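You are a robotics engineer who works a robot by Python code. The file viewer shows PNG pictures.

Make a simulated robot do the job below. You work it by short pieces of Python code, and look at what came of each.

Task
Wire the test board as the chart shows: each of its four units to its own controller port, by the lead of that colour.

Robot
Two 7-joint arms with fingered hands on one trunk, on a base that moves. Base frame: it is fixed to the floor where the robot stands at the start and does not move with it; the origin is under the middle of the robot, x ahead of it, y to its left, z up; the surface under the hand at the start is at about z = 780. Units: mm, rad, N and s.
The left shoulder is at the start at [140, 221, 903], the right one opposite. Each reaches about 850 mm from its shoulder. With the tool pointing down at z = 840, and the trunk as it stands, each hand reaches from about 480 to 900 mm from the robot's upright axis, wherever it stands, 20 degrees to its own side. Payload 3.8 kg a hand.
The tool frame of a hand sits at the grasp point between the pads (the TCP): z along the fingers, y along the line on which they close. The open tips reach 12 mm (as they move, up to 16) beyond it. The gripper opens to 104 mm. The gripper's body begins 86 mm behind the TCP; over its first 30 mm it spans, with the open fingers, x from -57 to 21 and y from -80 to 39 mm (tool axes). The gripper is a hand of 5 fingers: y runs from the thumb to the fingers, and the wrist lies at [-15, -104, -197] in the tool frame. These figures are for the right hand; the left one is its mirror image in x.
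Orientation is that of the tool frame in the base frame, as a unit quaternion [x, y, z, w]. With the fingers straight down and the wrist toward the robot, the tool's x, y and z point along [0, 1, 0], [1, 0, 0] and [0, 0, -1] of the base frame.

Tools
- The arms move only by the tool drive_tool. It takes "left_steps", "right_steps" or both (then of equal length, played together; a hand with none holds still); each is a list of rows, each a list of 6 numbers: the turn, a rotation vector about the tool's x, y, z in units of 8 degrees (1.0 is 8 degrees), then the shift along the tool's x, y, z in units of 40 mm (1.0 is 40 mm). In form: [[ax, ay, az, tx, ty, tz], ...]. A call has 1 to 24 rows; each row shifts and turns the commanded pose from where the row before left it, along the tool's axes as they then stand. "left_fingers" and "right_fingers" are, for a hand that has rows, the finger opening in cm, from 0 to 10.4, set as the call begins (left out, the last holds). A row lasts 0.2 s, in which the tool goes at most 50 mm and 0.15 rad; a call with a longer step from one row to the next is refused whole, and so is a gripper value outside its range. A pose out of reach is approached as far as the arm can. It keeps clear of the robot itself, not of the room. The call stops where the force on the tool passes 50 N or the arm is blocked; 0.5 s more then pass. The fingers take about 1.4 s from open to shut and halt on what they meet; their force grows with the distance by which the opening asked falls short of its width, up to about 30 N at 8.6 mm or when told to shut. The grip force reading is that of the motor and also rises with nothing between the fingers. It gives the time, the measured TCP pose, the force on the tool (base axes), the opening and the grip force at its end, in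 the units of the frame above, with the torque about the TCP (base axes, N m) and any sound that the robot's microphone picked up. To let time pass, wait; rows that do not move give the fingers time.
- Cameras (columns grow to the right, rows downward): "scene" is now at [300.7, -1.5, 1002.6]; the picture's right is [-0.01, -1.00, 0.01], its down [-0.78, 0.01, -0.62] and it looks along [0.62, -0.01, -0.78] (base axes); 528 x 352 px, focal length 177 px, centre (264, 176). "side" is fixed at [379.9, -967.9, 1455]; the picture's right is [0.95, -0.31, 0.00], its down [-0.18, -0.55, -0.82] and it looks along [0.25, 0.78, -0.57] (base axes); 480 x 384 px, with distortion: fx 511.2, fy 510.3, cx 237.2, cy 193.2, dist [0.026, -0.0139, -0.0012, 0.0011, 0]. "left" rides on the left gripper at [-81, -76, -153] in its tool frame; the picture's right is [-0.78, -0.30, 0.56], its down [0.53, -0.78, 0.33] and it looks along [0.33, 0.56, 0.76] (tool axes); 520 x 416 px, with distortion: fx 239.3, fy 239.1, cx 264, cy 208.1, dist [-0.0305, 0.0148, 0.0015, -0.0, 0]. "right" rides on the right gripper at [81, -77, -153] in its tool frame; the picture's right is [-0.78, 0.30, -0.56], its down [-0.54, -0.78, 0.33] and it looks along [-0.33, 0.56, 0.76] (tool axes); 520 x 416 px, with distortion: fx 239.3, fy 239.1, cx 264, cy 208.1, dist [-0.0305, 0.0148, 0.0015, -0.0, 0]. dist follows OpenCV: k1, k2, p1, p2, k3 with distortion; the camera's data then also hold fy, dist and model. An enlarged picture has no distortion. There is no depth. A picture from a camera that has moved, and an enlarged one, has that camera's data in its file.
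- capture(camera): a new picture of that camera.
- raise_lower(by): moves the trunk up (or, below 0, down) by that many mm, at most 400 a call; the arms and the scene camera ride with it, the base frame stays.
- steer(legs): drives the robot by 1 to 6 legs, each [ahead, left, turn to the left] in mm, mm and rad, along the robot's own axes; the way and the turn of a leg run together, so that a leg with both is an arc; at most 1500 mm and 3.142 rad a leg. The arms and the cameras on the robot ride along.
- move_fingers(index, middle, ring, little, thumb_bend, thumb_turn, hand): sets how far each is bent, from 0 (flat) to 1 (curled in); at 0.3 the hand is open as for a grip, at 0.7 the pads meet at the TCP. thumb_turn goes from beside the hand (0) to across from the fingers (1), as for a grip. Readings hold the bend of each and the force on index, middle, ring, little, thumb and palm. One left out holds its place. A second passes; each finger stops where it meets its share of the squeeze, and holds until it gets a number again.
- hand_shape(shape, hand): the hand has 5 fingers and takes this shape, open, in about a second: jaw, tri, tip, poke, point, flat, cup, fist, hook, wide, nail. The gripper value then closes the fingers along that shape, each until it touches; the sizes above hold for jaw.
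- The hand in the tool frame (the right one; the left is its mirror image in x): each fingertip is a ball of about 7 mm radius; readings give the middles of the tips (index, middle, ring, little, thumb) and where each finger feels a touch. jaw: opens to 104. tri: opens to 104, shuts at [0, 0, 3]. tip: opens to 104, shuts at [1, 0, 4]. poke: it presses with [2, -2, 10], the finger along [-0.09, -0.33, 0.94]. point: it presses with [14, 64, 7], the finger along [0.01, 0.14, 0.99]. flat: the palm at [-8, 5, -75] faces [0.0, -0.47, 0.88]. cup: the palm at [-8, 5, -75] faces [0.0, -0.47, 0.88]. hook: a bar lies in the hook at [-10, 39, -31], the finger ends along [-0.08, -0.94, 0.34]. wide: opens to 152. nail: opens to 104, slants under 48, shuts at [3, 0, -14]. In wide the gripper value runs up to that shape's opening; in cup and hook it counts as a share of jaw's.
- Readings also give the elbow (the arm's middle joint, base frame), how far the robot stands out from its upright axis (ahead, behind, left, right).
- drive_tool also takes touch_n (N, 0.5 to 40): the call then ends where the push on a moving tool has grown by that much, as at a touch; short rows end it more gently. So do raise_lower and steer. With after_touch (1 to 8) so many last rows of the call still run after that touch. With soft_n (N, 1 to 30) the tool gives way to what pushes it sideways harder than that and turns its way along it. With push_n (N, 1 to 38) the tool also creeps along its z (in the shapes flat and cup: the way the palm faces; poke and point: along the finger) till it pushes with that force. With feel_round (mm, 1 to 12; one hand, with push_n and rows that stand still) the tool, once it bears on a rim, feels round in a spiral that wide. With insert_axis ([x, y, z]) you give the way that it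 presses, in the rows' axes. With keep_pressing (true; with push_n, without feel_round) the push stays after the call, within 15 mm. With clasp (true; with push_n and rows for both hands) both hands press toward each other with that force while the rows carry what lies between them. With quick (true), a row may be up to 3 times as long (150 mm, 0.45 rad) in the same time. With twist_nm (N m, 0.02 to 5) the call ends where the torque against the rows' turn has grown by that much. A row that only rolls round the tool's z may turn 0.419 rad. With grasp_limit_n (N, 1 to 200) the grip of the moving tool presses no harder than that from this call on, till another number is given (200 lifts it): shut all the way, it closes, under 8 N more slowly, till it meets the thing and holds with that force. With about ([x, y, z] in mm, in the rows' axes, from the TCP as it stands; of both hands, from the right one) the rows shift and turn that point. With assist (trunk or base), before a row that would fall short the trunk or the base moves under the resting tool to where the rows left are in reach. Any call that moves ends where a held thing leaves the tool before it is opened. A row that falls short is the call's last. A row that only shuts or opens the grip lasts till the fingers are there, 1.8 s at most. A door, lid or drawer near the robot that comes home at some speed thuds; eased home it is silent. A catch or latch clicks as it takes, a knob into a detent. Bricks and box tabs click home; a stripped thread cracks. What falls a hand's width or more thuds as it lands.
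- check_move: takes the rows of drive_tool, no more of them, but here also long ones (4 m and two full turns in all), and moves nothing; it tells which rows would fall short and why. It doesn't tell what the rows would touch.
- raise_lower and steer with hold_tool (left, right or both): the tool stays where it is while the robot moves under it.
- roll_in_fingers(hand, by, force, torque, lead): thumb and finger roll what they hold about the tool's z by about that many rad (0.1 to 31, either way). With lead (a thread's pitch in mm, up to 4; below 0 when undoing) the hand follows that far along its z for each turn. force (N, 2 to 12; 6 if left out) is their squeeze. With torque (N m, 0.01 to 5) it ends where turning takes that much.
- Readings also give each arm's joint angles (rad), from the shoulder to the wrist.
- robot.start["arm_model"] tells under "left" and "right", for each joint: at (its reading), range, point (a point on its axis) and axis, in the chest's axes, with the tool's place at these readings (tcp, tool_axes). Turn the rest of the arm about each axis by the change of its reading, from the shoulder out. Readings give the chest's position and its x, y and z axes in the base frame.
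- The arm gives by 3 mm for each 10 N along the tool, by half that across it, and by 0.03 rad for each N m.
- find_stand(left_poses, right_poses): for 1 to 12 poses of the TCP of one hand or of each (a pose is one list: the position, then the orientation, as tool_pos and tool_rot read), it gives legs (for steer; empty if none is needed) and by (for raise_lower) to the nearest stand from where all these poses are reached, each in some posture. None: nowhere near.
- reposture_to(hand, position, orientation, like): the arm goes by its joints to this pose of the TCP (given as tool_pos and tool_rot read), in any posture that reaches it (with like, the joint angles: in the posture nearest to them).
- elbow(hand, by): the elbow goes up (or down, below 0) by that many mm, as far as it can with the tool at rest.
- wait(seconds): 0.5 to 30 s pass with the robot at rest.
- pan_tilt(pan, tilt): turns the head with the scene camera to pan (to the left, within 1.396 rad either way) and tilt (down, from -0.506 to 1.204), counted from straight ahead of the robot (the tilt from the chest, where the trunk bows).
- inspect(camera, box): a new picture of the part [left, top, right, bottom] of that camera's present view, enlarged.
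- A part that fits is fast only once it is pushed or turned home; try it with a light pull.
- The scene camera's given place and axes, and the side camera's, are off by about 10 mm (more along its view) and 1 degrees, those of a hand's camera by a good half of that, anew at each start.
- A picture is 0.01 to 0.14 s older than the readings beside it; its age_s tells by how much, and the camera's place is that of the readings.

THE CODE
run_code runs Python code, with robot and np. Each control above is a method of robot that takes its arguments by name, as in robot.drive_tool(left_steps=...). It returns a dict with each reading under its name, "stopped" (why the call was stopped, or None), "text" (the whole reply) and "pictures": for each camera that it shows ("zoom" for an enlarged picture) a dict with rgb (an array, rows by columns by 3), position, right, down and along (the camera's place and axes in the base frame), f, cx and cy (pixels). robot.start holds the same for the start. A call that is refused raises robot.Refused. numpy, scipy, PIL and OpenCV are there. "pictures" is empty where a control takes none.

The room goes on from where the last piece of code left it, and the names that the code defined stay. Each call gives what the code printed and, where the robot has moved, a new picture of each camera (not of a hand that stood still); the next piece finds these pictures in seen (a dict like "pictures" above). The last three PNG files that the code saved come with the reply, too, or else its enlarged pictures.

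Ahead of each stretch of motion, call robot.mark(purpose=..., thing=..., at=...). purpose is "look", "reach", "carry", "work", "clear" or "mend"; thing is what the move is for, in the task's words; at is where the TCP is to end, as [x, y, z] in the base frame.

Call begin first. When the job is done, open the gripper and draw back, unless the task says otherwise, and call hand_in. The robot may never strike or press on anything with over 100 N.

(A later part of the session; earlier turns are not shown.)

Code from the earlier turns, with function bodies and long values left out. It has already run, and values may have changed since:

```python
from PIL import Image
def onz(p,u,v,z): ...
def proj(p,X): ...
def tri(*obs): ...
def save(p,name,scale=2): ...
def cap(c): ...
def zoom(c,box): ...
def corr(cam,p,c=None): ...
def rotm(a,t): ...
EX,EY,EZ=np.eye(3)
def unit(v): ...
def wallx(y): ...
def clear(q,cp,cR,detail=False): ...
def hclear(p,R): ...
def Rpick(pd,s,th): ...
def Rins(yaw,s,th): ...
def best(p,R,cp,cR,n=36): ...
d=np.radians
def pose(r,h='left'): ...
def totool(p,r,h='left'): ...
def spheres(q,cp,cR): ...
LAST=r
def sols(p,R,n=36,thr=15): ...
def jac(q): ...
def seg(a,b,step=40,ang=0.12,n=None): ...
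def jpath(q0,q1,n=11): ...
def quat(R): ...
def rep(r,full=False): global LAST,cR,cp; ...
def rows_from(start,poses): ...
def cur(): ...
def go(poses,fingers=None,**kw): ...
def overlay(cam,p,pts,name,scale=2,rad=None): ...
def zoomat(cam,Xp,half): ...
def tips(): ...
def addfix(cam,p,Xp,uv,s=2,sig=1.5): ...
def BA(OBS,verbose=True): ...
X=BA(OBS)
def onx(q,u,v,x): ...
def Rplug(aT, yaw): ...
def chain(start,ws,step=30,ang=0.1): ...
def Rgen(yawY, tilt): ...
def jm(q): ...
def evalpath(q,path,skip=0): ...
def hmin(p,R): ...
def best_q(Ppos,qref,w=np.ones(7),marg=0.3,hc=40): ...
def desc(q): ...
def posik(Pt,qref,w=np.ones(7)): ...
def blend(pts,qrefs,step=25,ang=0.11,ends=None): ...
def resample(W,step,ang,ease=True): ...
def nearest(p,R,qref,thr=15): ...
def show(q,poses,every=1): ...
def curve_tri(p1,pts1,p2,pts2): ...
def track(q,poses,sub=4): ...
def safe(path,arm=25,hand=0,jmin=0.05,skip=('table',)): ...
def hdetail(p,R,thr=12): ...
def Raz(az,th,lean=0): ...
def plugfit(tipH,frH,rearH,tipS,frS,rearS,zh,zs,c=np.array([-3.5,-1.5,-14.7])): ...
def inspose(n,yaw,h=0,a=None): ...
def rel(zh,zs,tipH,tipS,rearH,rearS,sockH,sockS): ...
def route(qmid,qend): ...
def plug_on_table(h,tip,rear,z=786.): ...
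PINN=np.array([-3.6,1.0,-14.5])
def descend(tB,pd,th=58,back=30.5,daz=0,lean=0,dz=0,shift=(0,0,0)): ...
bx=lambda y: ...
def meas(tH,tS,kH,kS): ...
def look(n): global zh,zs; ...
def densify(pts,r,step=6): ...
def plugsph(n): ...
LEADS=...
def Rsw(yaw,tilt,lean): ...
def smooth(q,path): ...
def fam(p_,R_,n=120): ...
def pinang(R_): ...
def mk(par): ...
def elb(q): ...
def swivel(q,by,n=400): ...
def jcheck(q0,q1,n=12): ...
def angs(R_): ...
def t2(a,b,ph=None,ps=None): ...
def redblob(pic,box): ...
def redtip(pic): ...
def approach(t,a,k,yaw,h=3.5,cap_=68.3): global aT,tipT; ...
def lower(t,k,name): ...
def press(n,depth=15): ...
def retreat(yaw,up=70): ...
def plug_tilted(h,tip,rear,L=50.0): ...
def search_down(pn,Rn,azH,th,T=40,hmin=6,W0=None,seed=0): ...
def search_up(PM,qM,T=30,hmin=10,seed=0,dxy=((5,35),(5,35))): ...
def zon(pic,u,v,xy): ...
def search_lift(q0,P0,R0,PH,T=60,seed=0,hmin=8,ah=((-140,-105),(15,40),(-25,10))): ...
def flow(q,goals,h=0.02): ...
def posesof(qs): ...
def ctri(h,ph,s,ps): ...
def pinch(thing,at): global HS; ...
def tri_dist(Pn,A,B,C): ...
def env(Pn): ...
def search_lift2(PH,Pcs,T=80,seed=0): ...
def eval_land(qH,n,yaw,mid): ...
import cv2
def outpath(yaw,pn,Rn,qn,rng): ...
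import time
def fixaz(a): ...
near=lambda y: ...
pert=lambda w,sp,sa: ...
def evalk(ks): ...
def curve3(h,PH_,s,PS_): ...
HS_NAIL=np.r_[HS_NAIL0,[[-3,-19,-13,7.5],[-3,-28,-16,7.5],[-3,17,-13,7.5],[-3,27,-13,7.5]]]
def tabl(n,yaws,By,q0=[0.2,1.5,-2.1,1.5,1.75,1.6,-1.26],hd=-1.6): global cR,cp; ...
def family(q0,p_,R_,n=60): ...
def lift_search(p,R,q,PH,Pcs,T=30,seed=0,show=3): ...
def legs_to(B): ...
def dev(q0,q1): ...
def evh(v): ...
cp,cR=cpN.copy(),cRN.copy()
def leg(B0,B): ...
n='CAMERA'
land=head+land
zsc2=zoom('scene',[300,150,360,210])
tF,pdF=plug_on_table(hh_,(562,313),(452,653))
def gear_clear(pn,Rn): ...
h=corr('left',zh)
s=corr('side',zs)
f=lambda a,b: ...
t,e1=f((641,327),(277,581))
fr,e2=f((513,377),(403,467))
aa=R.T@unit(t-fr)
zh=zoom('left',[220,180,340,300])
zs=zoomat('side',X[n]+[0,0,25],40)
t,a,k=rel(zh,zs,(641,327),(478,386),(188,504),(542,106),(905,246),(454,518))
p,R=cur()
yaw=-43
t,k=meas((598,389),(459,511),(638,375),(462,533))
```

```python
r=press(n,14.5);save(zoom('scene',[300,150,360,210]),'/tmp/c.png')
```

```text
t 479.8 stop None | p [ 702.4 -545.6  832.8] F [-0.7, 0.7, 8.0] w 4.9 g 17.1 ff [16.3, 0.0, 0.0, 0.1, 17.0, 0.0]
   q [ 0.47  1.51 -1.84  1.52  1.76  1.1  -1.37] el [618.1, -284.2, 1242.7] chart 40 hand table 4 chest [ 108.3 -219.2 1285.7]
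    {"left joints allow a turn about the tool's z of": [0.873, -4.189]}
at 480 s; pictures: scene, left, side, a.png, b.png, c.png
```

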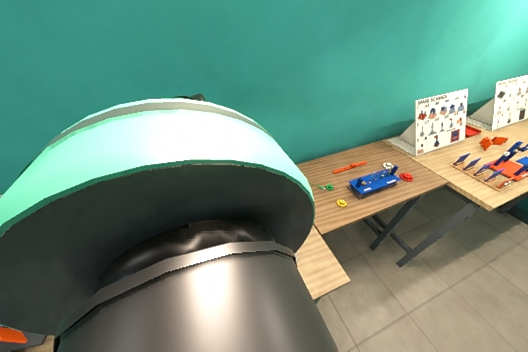

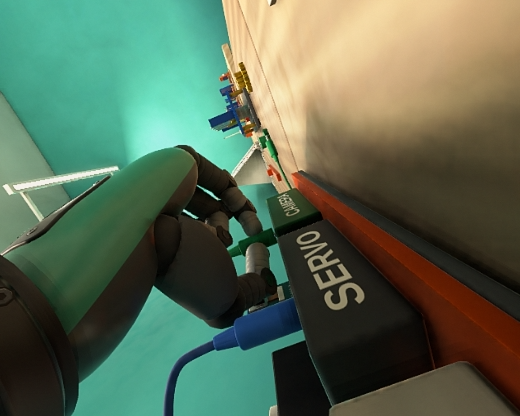

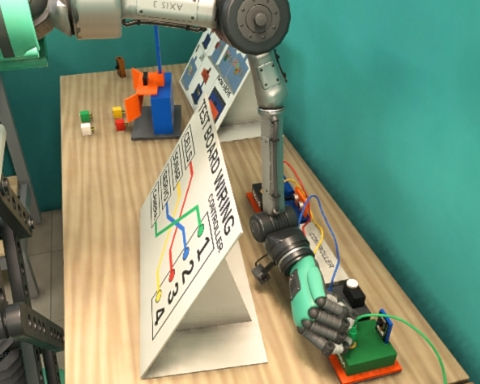

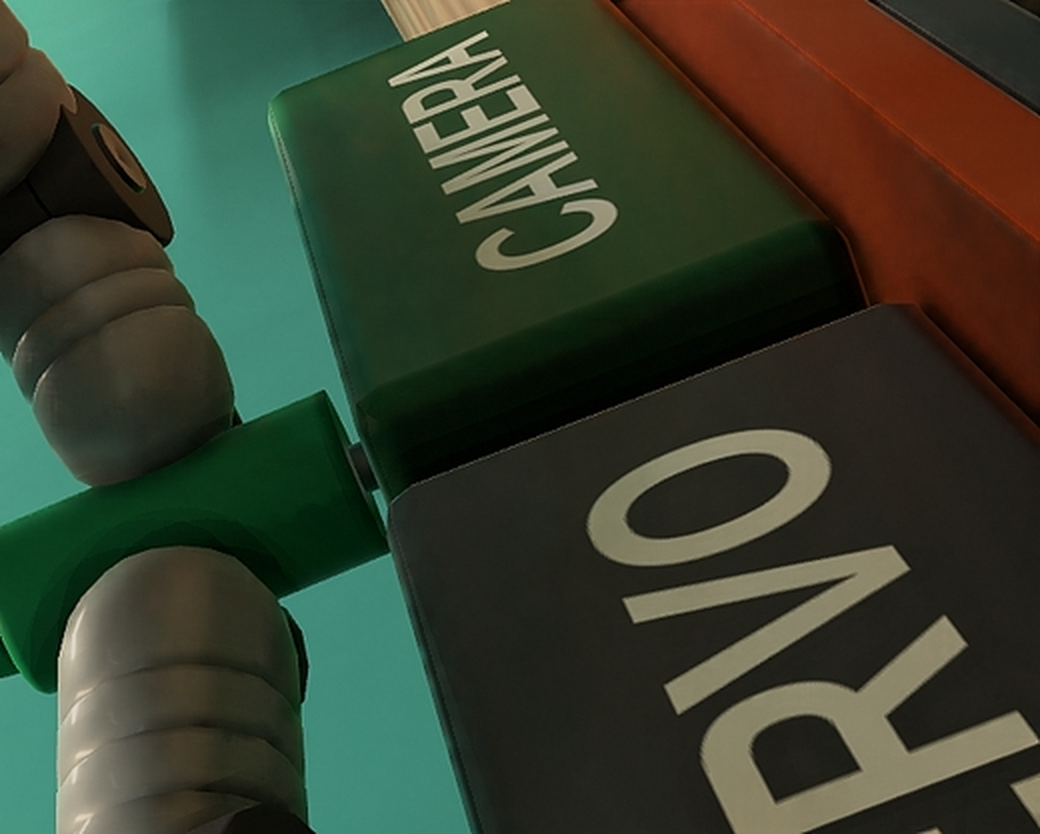

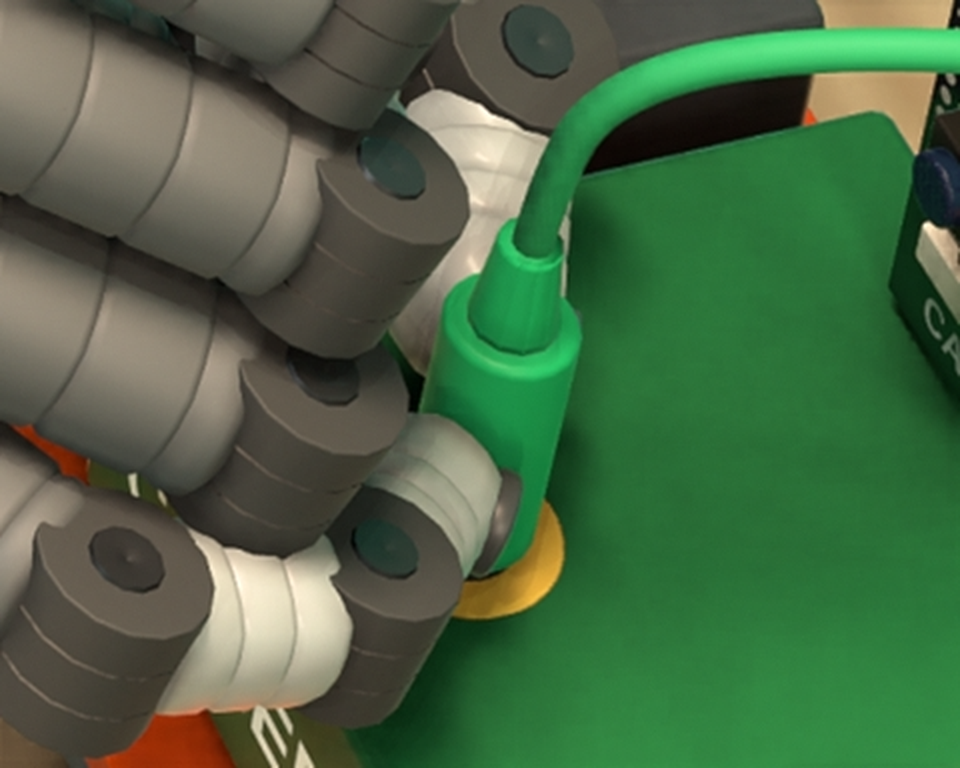

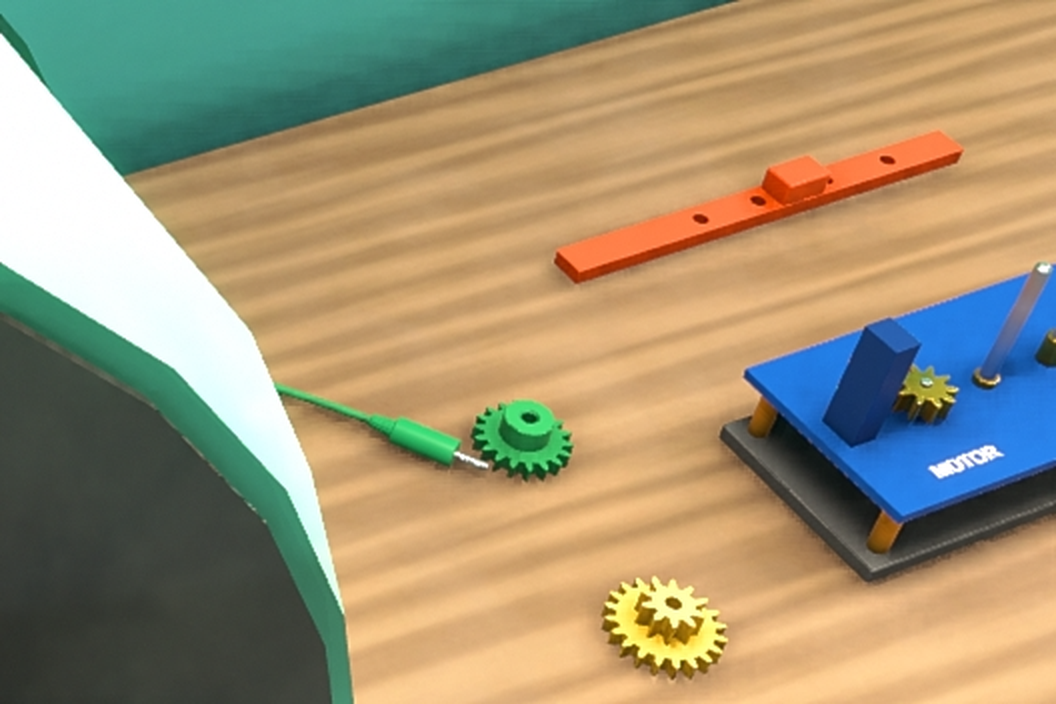

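```python
p,R=cur();c_=p+R@np.array([-3.5,-2,-10.]);camT=np.array([-87.6,-88,-168.])
sg=1 if ((rotm(R[:,1],d(1))@R@(camT-[-3.5,-2,-10]))[2]>(R@(camT-[-3.5,-2,-10]))[2]) else -1
rows=[]
for i in range(1,5):
    Q=rotm(R[:,1],sg*d(1.6)*min(1,i/3));rows.append((c_+Q@(p-c_)+[0,0,-1.3*i],Q@R))
print({k_:v for k_,v in hclear(*rows[-1]).items() if v<20})
r=go(rows+[rows[-1]],touch_n=10);look(n)
```

```text
{'table': 4, 'board': 0, 'yellow': 14, 'blue': 5}
t 481.1 stop None | p [ 701.1 -545.   830.7] F [0.9, 2.7, 13.0] w 5.0 g 16.8 ff [16.3, 0.1, 0.0, 0.1, 18.3, 0.0]
   q [ 0.48  1.51 -1.83  1.51  1.76  1.08 -1.35] el [618.1, -284.2, 1242.7] chart 38 hand board 3 chest [ 106.2 -218.6 1284.8]
    {"left joints allow a turn about the tool's z of": [0.873, -4.363], 'heard': 'snap'}
at 481 s; pictures: scene, side, a.png, b.png
```

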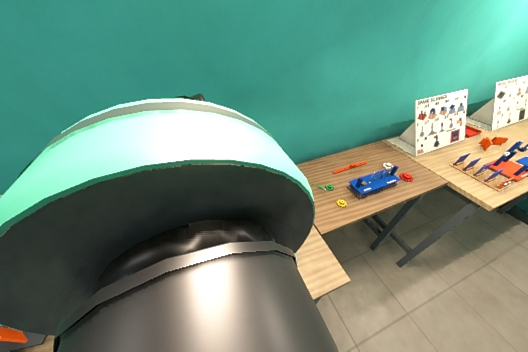

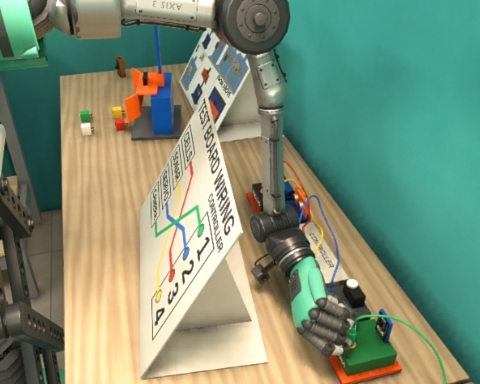

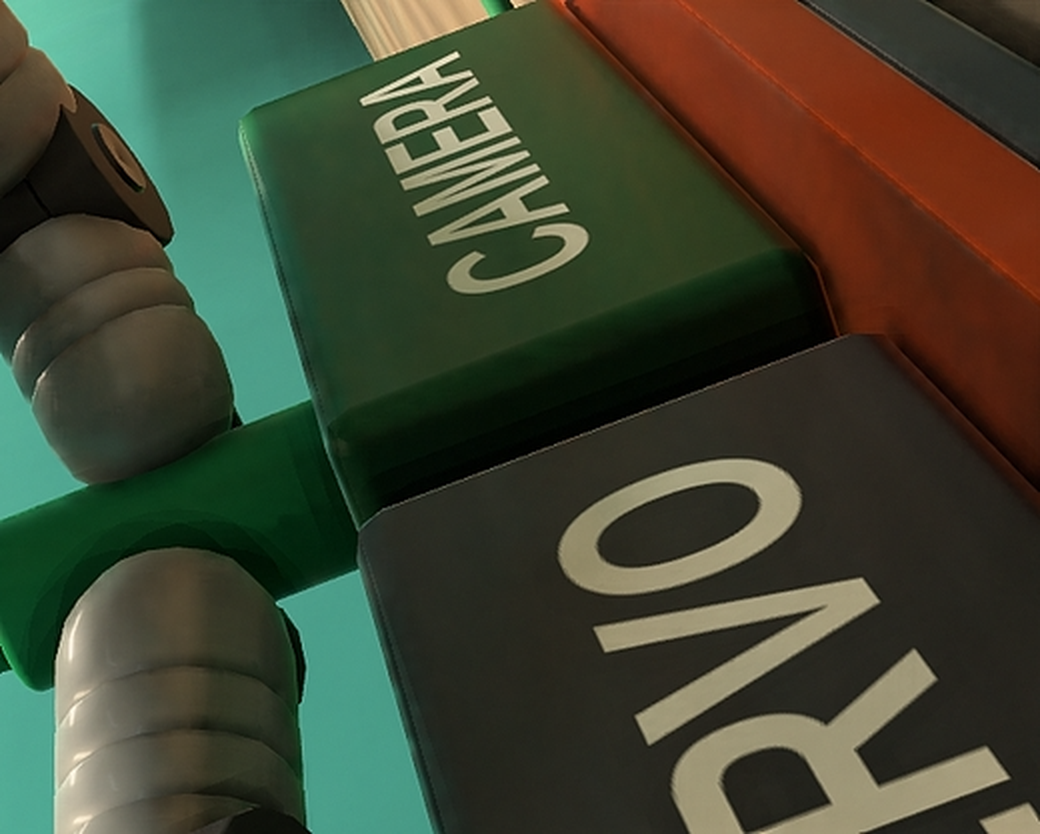

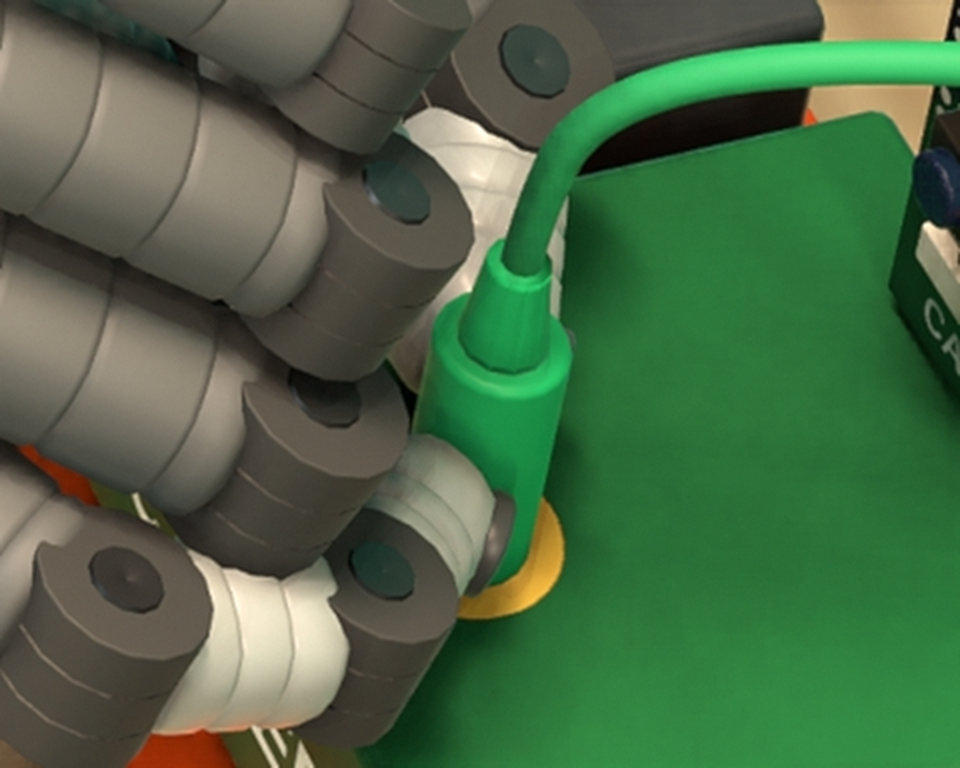

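```python
print('top',zon(corr('side',zs),519,263,X[n]))
p,R=cur();up_=8.0
r=go([(p+[0,0,up_*i/3],R) for i in range(1,4)]+[(p+[0,0,up_],R)]*2);look(n)
save(zoom('side',[320,270,480,384]),'/tmp/c.png')
```

```text
top [ 695.75 -537.16  855.84]
t 482.2 stop None | p [ 701.1 -545.4  831.6] F [0.8, 2.6, -0.7] w 4.8 g 17.3 ff [14.9, 0.0, 0.0, 0.1, 17.1, 0.0]
   q [ 0.48  1.53 -1.83  1.54  1.76  1.07 -1.35] el [620.8, -285.9, 1246.0] chart 40 hand board 4 chest [ 108.6 -219.6 1285.2]
    {"left joints allow a turn about the tool's z of": [0.873, -4.363]}
at 482 s; pictures: scene, side, a.png, b.png, c.png
```

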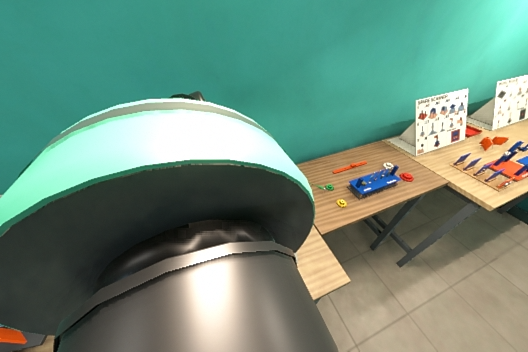

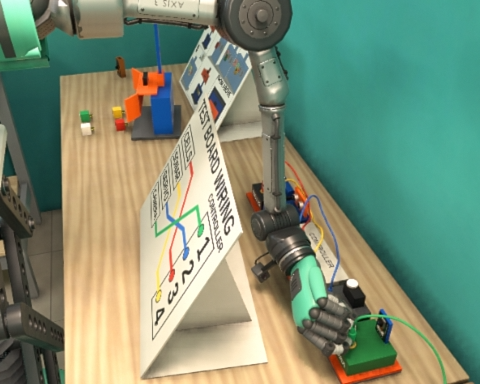

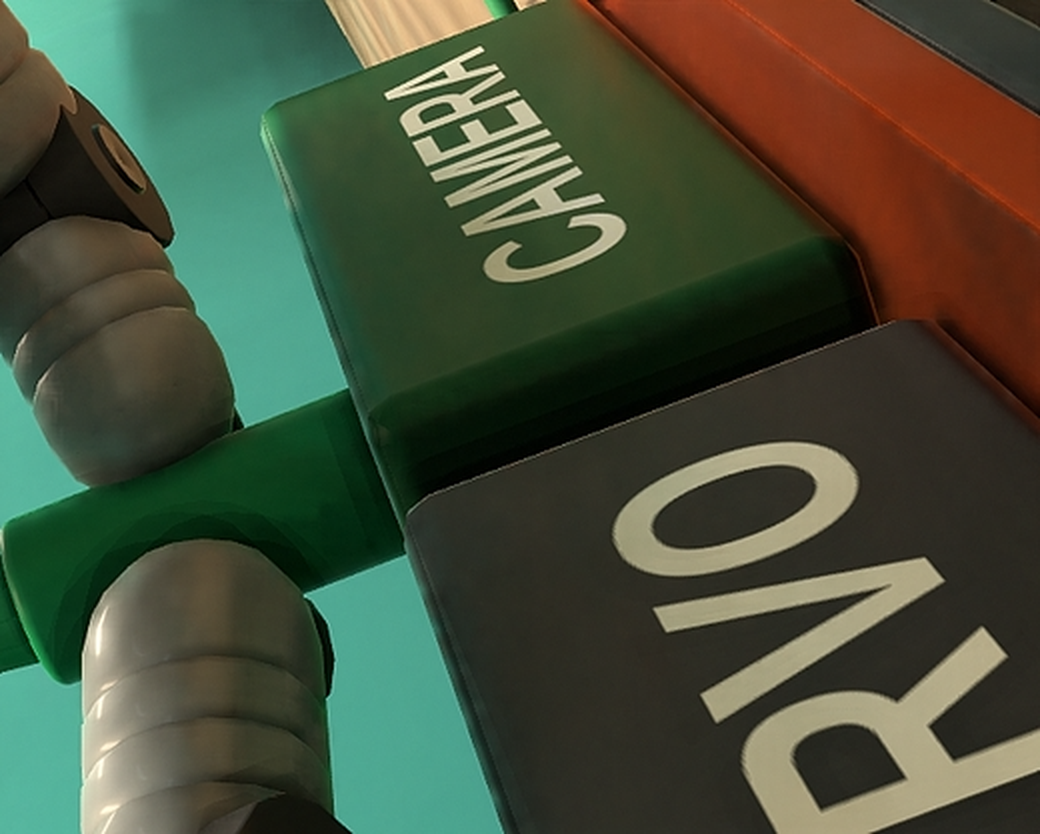

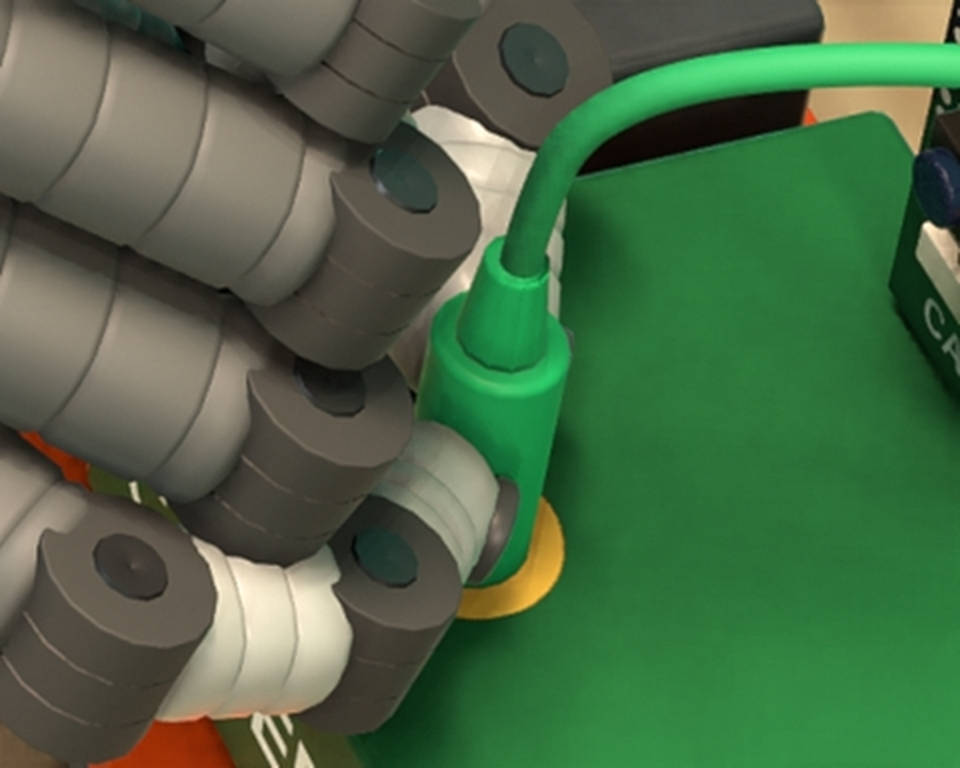

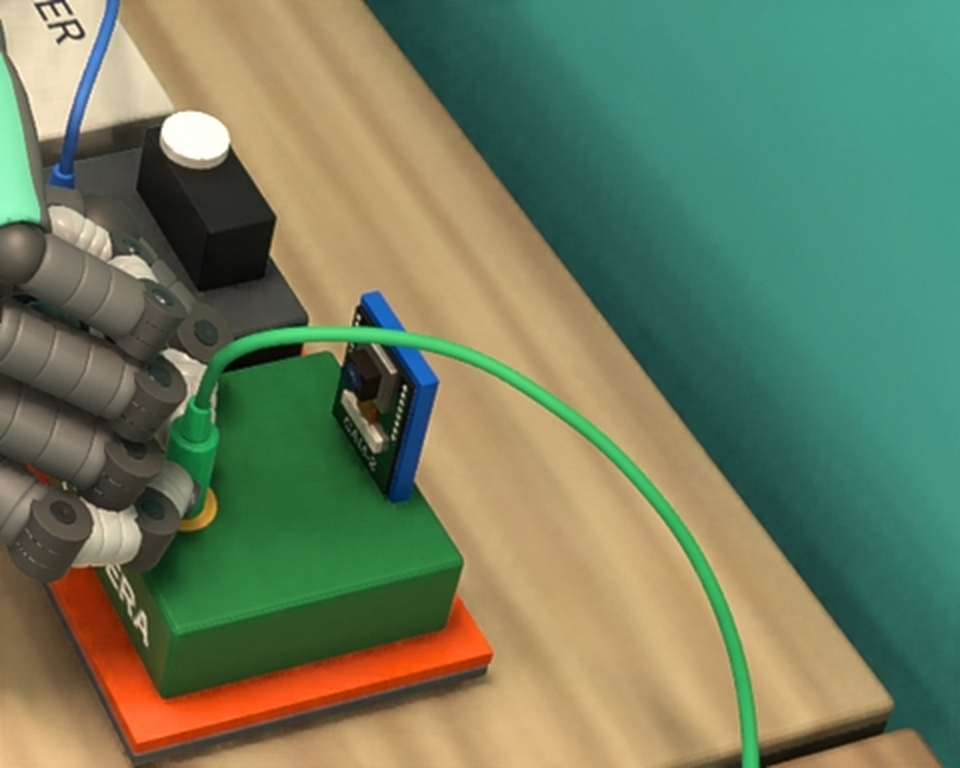

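```python
p,R=cur();r=go([(p+[0,0,1.6],R)]*3);look(n)
zsc3=zoom('scene',[300,150,360,210]);sc=corr('scene',zsc3)
tS0=onz(corr('scene',zsc2),494/2,459/2,786);tS1=onz(sc,488/2,467/2,786);bS0=onz(corr('scene',zsc2),378/2,412/2,786);bS1=onz(sc,371/2,420/2,786)
tF2=tF+(tS1-tS0);bF2=tF-50*pdF+(bS1-bS0);pdF2=unit(tF2-bF2);azP=np.degrees(np.arctan2(pdF2[1],pdF2[0]));print(tF2,azP)
HS=HS_NAIL
LEADS['green']=np.r_[plugsph('CAMERA'),densify([[695,-537,857],[701,-539,872],[722,-545,877],[755,-558,868],[785,-585,840],[790,-620,808],[765,-665,786],[715,-705,784]],2)]
s=corr('side',cap('side'));im=np.array(Image.fromarray(s['rgb']).resize((960,768),Image.LANCZOS))
for x in LEADS['green']: cv2.circle(im,tuple(np.int32(2*proj(s,x[:3]))),1,(255,0,0),-1)
Image.fromarray(im[400:,500:]).resize((920,736)).save('/tmp/c.png')
Rn=Raz(d(azP-2),d(59),0);g=tF2-pdF2*30.7;g[2]=790;pn=g-Rn@PINN;print(pn,{k_:v for k_,v in hclear(pn,Rn).items() if v<60},gear_clear(pn,Rn))
qn=track(posik(pn,np.array([0.9,1.0,-1.9,0.65,0.6,0.43,2.0])),[(pn,Rn)],20)[-1];print(qn,clear(qn,cp,cR))
```

```text
t 482.9 stop None | p [ 701.8 -545.3  833.2] F [0.4, 1.3, -3.9] w 4.8 g 16.9 ff [14.7, 0.1, 0.0, 0.0, 16.2, 0.0]
   q [ 0.48  1.53 -1.83  1.54  1.76  1.07 -1.35] el [620.8, -285.9, 1246.0] chart 40 hand board 6 chest [ 108.8 -219.8 1285.3]
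    {"left joints allow a turn about the tool's z of": [0.873, -4.363]}
[ 621.38 -766.83  786.  ] -146.5713035794569
[ 642.74 -751.35  775.72] {'table': 0, 'board': 55, 'parts': 51, 'green': 22} 10.189962788651073
[ 0.94  1.02 -1.91  0.72  0.57  0.37  1.97] 46.54067519190366
at 483 s; pictures: scene, side, a.png, b.png, c.png
```

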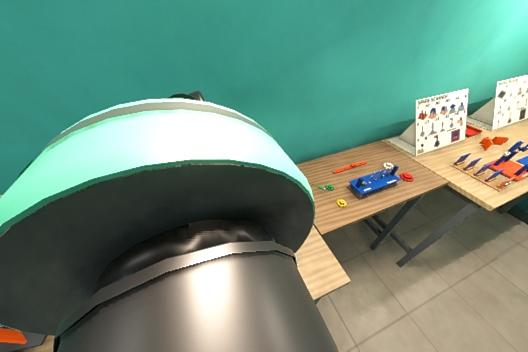

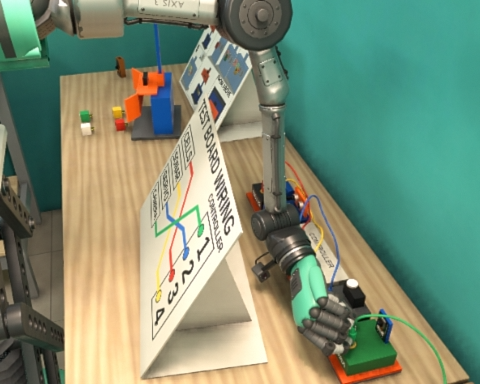

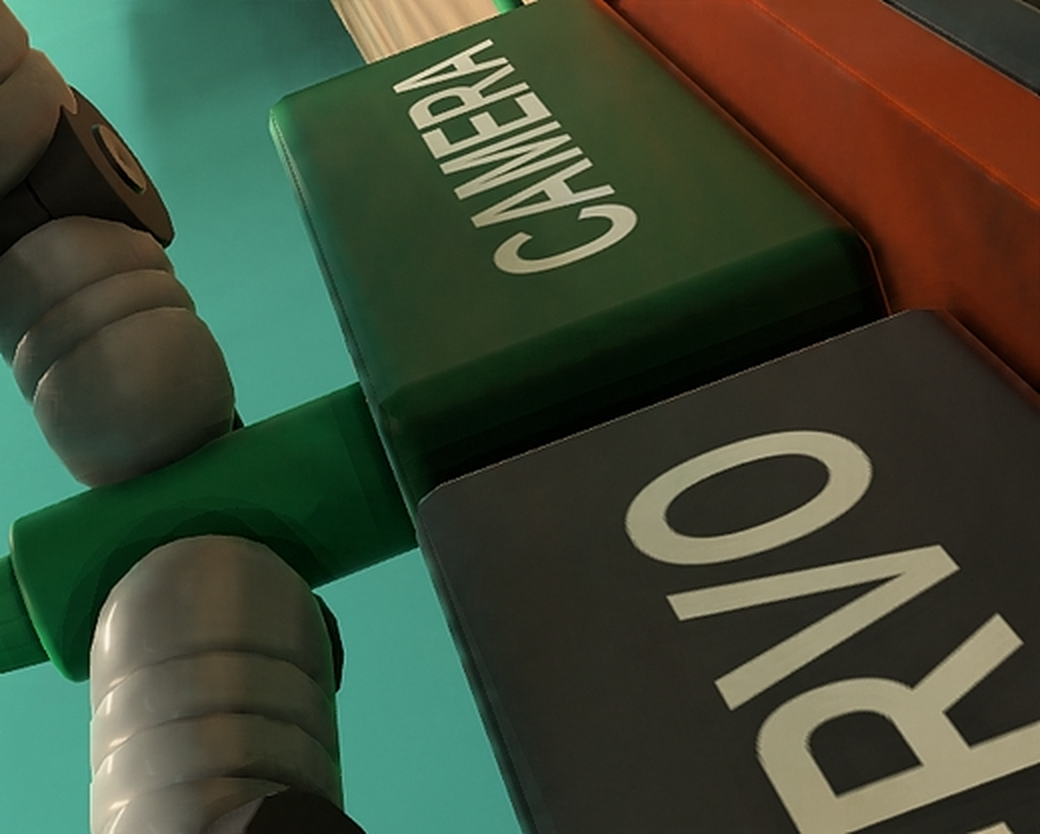

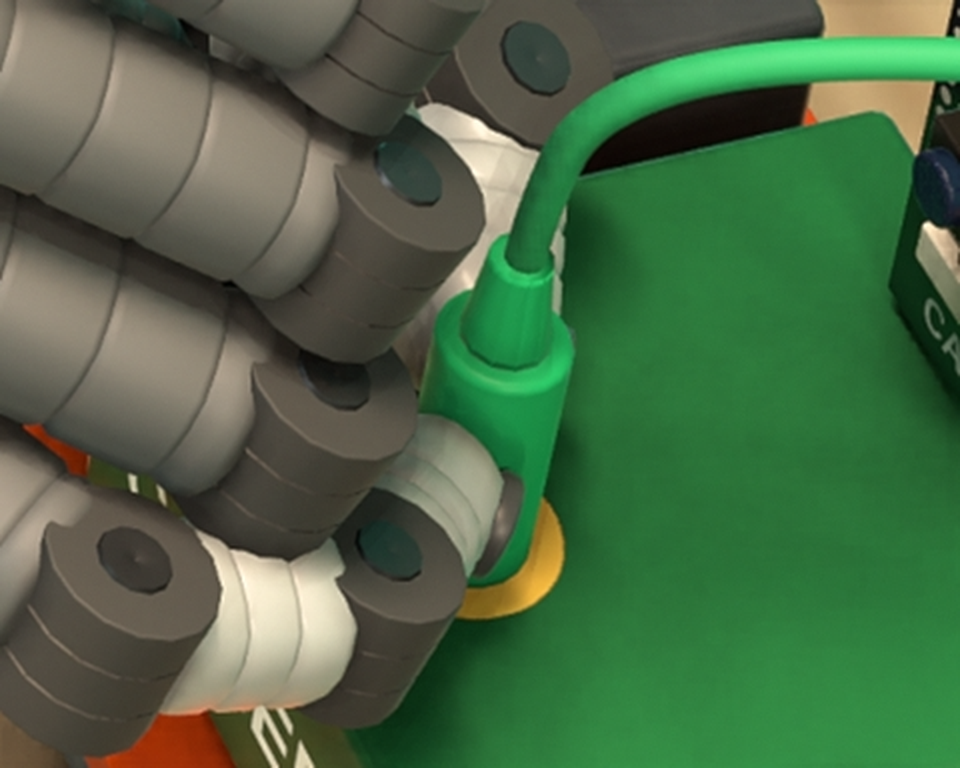

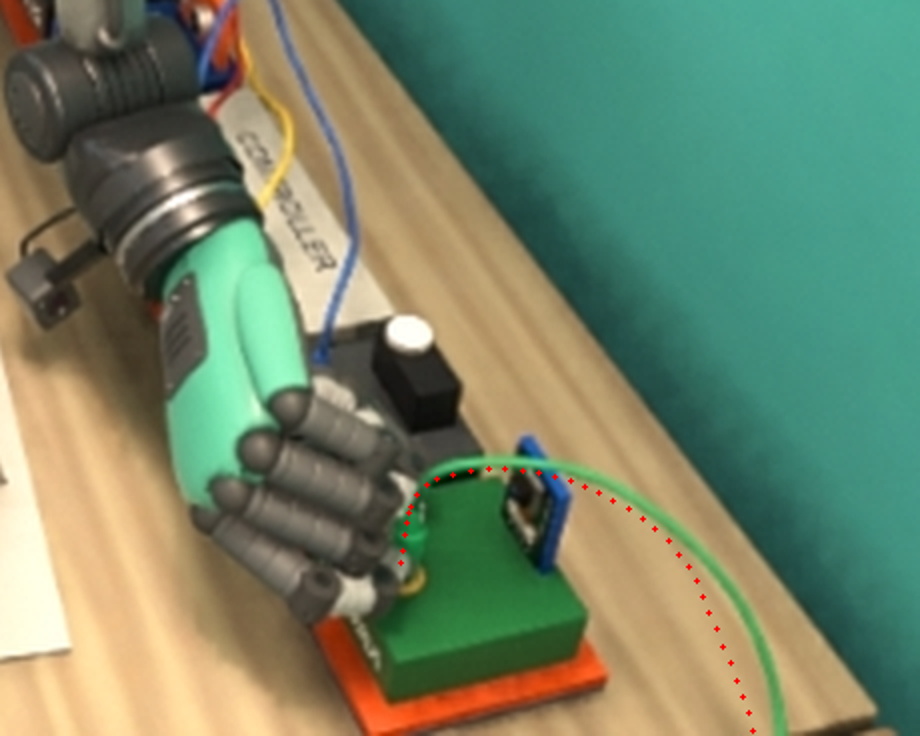

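```python
def outpath2(yaw,pn,Rn,qn,rng):
    p,R=cur();p=p+[0,0,-1.5];q=np.array(LAST['left_joint angles']);e=np.array([np.cos(d(yaw)),np.sin(d(yaw)),0])
    dy=rng.uniform(-8,4);W=chain((p,R),[(p-e*8+[0,0,8],R),(p-e*12+[0,1,30],R),(p+[rng.uniform(0,14),rng.uniform(-8,2),68],rotm(EZ,d(dy))@R)],step=8)
    q3=track(q,W)[-1]
    Pm=np.array([rng.uniform(705,740),rng.uniform(-620,-580),rng.uniform(930,965)]);Pk=np.array([rng.uniform(660,700),rng.uniform(-720,-680),rng.uniform(885,925)])
    u=rng.uniform(0.3,0.5);qm=posik(Pm,q3*(1-u)+qn*u+rng.normal(0,0.08,7));u=rng.uniform(0.7,0.9);qk=posik(Pk,q3*(1-u)+qn*u+rng.normal(0,0.06,7))
    Pp=pn+[0,0,42];qp=track(qn,seg((pn,Rn),(Pp,Rn),10))[-1]
    B=blend(np.array([W[-1][0],Pm,Pk,Pp]),[q3,qm,qk,qp],step=8,ang=0.04,ends=(W[-1][1],Rn))
    return resample([(p,R)]+W,12,0.08,ease=False),resample([W[-1]]+B,26,0.12,ease=False)
rng=np.random.default_rng(0);res=[];t0=time.time();q=np.array(LAST['left_joint angles'])
while time.time()-t0<70:
    A_,B_=outpath2(yaw,pn,Rn,qn,rng);path=A_+B_;dn=seg(path[-1],(pn,Rn),9)
    hc=min(min(v for k_,v in hclear(*w).items() if k_ not in('table',)) for w in B_)
    m,qs=smooth(q,path+dn);ca=[clear(x,cp,cR) for x in qs]
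    res.append(dict(m=round(m,2),j=round(min(jm(x) for x in qs),2),q5=round(qs[:,5].min(),2),arm=int(min(ca)),hand=hc,n=len(path),q=qs[-1],A=A_,B=B_))
print(len(res));res.sort(key=lambda x:x['m']+0.01*x['n']-0.01*min(x['hand'],25)-0.01*min(x['arm'],30)-0.5*min(x['q5'],0.25))
for x in res[:6]: print({k_:v for k_,v in x.items() if k_ not in 'AB'})
for w in res[0]['A']+res[0]['B'][::2]: print(w[0].round(),angs(w[1]),{k_:v for k_,v in hclear(*w).items() if v<30})
```

```text
92
{'m': np.float64(0.19), 'j': np.float64(0.68), 'q5': np.float64(0.26), 'arm': 35, 'hand': 27, 'n': 26, 'q': array([ 0.85,  1.03, -1.71,  0.72,  0.35,  0.35,  2.08])}
{'m': np.float64(0.17), 'j': np.float64(0.68), 'q5': np.float64(0.26), 'arm': 35, 'hand': 26, 'n': 28, 'q': array([ 0.86,  1.03, -1.73,  0.72,  0.37,  0.35,  2.07])}
{'m': np.float64(0.17), 'j': np.float64(0.68), 'q5': np.float64(0.26), 'arm': 35, 'hand': 27, 'n': 28, 'q': array([ 0.83,  1.03, -1.68,  0.72,  0.31,  0.34,  2.1 ])}
{'m': np.float64(0.17), 'j': np.float64(0.68), 'q5': np.float64(0.26), 'arm': 35, 'hand': 27, 'n': 28, 'q': array([ 0.87,  1.03, -1.75,  0.72,  0.4 ,  0.35,  2.05])}
{'m': np.float64(0.17), 'j': np.float64(0.68), 'q5': np.float64(0.26), 'arm': 35, 'hand': 25, 'n': 29, 'q': array([ 0.79,  1.04, -1.59,  0.72,  0.21,  0.34,  2.15])}
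{'m': np.float64(0.17), 'j': np.float64(0.68), 'q5': np.float64(0.26), 'arm': 35, 'hand': 26, 'n': 29, 'q': array([ 0.82,  1.04, -1.64,  0.72,  0.27,  0.34,  2.12])}
[ 696. -540.  839.] (-223, 23, -1) {'table': 16, 'board': 12, 'parts': 20, 'yellow': 25, 'blue': 5, 'green': 6}
[ 695. -538.  850.] (-223, 23, -1) {'table': 26, 'board': 22, 'parts': 21, 'blue': 7, 'green': 10}
[ 693. -536.  860.] (-223, 23, -1) {'parts': 26, 'blue': 11, 'green': 14}
[ 695. -538.  870.] (-224, 23, -1) {'blue': 16, 'green': 13}
[ 698. -541.  880.] (-225, 23, -1) {'blue': 23, 'green': 13}
[ 701. -544.  890.] (-226, 23, -1) {'green': 16}
[ 704. -547.  900.] (-227, 23, -1) {'green': 22}
[ 711. -555.  910.] (-227, 26, -7) {'green': 27}
[ 722. -571.  929.] (-224, 31, -18) {}
[ 730. -590.  942.] (-219, 38, -28) {}
[ 733. -612.  947.] (-211, 44, -35) {}
[ 728. -640.  940.] (-200, 50, -37) {}
[ 716. -672.  923.] (-188, 56, -34) {}
[ 701. -699.  903.] (-177, 59, -28) {}
[ 686. -719.  882.] (-167, 60, -20) {}
[ 667. -737.  854.] (-158, 60, -10) {}
[ 643. -751.  818.] (-149, 59, 0) {}
at 483 s; pictures: none, as the robot has not moved
```

```python
A_,B_=res[1]['A'],res[1]['B'];p,R=cur();safe(A_+B_,arm=30,hand=2)
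robot.mark(purpose='clear',thing="green lead's first plug in CAMERA",at=[float(v) for v in A_[-1][0]])
r=go([(p+[0,0,-1.5],R)]*2,fingers=2.4)
r=go(A_)
if not r['stopped']:
    robot.mark(purpose='reach',thing="green lead's second plug",at=[float(v) for v in pn])
    r=go(B_[:-1]+[(0.3*B_[-2][0]+0.7*B_[-1][0],B_[-1][1]),B_[-1]])
    zb=zoomat('left',tF2-pdF2*15,55);save(zb,'/tmp/a.png');save(zoom('scene',[300,150,360,210]),'/tmp/b.png')
```

```text
check: rows 28 arm 35 hand 5 jm 0.75 err 0.0 q_end [ 1.    1.19 -1.82  0.95  0.29  0.26  2.15]
t 484.5 stop None | p [ 702.5 -545.2  833.3] F [-0.4, -0.1, 0.4] w 24.4 g 0.1 ff [0.0, 0.0, 0.0, 0.0, 0.0, 0.0]
   q [ 0.47  1.53 -1.83  1.54  1.76  1.07 -1.35] el [620.8, -285.9, 1246.0] chart 40 hand green 5 chest [ 108.3 -219.8 1285.3]
    {"left joints allow a turn about the tool's z of": [0.873, -4.363]}
t 487.2 stop None | p [ 711.8 -551.1  898.3] F [-0.2, -0.3, -0.7] w 24.3 g 0.0 ff [0.0, 0.0, 0.1, 0.0, 0.0, 0.0]
   q [ 0.5   1.75 -1.75  1.72  1.69  0.96 -1.33] el [624.9, -259.4, 1300.8] chart 54 hand green 19 chest [ 108.3 -219.8 1285.3]
    {"left joints allow a turn about the tool's z of": [0.698, -2.443]}
t 492.0 stop None | p [ 640.7 -750.6  816.7] F [0.1, -0.2, -0.1] w 24.3 g 0.0 ff [0.0, 0.1, 0.0, 0.0, 0.0, 0.1]
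   q [ 0.95  1.19 -1.75  0.96  0.23  0.26  2.18] el [587.3, -379.5, 1198.7] chart 78 hand table 41 chest [ 108.4 -219.8 1285.3]
    {"left joints allow a turn about the tool's z of": [0.524, -0.349]}
at 492 s; pictures: scene, left, side, a.png, b.png
```

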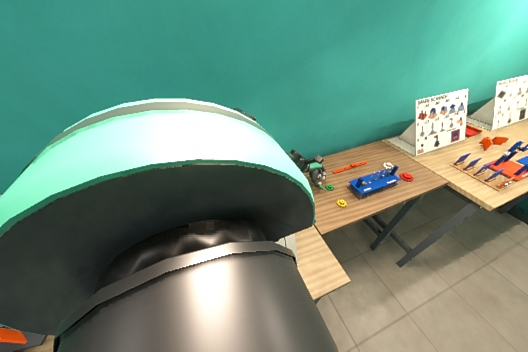

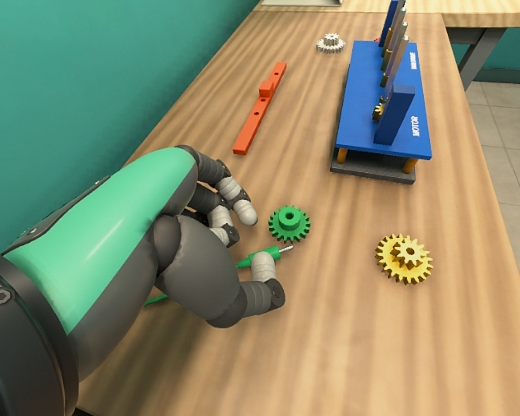

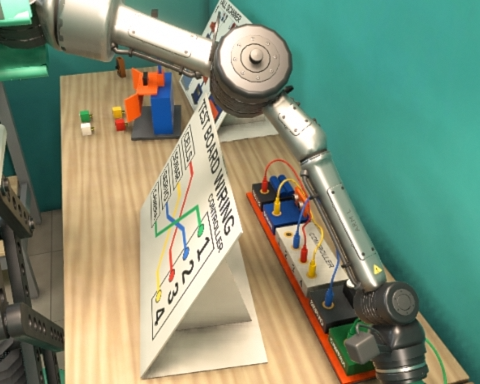

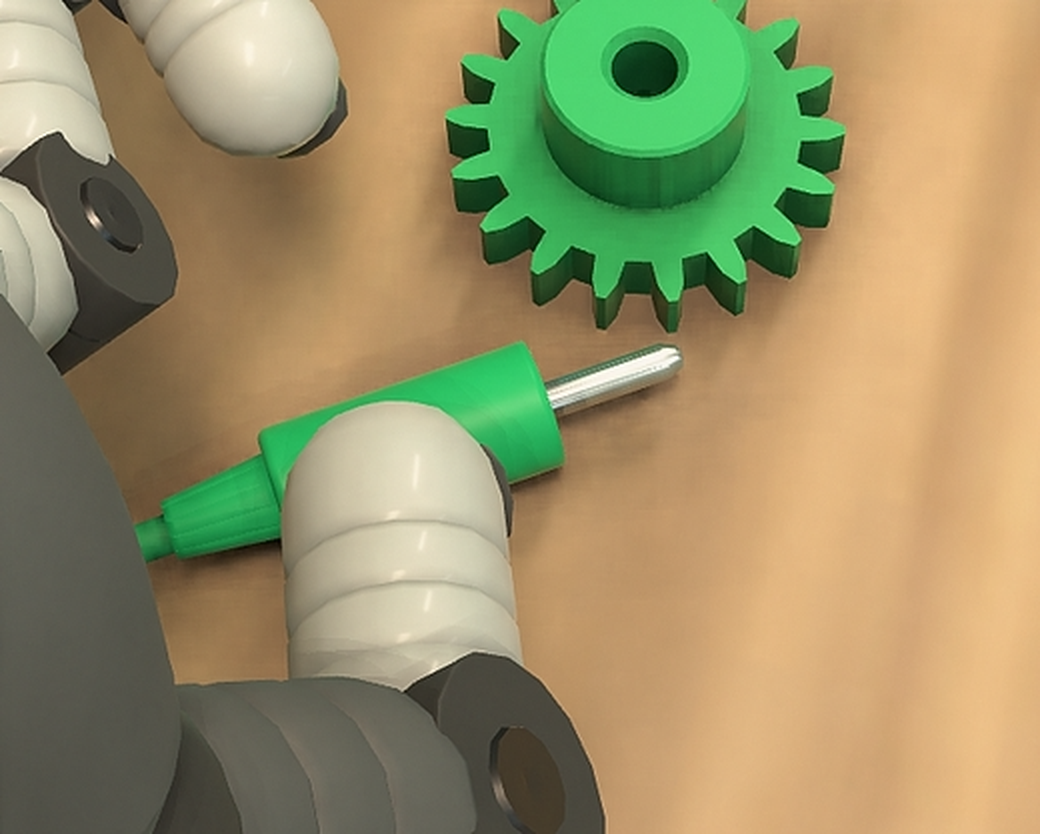

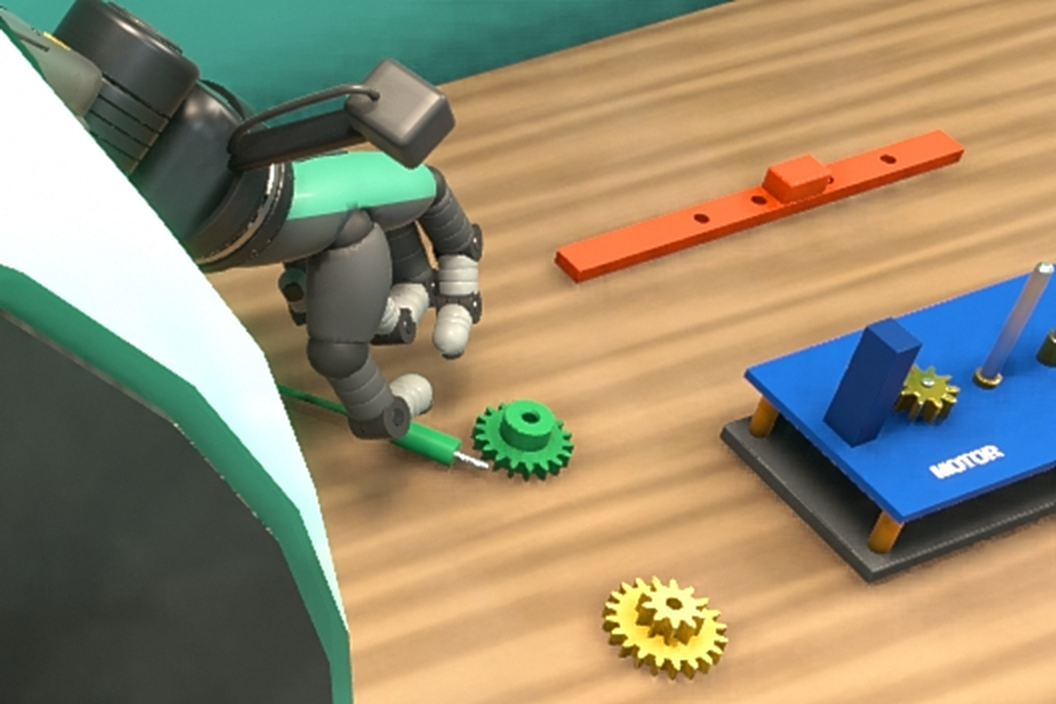

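```python
p,R=cur();print('cam in tool',R.T@(np.array(zb['position'])-p))
hb=corr('left',zb);tF3,pdF3=plug_on_table(hb,(683,358),(173,529));g2=onz(hb,645/2,66/2,796);print('gear',g2);gc=g2
assert np.linalg.norm(tF3-tF2)<5
path=descend(tF3,pdF3,th=59,back=31,daz=-2);print(path[-1][0],gear_clear(*path[-2]))
assert gear_clear(*path[-2])>5
safe(path,arm=25,hand=0)
r=go(path,touch_n=3)
save(zoom('left',[200,150,360,290]),'/tmp/a.png')
```

```text
cam in tool [ -80.12  -76.04 -153.47]
tip [ 620.76 -767.4   786.  ] len 49.3 az -148.0
gear [ 629.02 -791.88  796.  ]
[ 642.77 -752.31  771.72] 8.298473921522877
check: rows 9 arm 31 hand 22 jm 0.60 err 0.0 q_end [ 0.83  0.99 -1.68  0.64  0.29  0.4   2.11]
t 494.9 stop stopped in row 9 (left hand): the force on the tool changed by as much as was asked; the commanded pose now lies on the row's line, as far along as the tool got | p [ 644.7 -752.4  774.5] F [0.1, 0.1, 1.7] w 24.3 g 0.0 ff [0.4, 0.0, 0.0, 0.0, 0.7, 0.0]
   q [ 0.84  1.   -1.69  0.65  0.28  0.39  2.13] el [555.8, -402.7, 1156.6] chart 34 hand table -1 chest [ 108.1 -219.6 1285.3]
    {"left joints allow a turn about the tool's z of": [0.175, -0.524], 'stopped in row 9 (left hand)': "the force on the tool changed by as much as was asked; the commanded pose now lies on the row's line, as far along as the tool got"}
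at 495 s; pictures: scene, left, side, a.png
```

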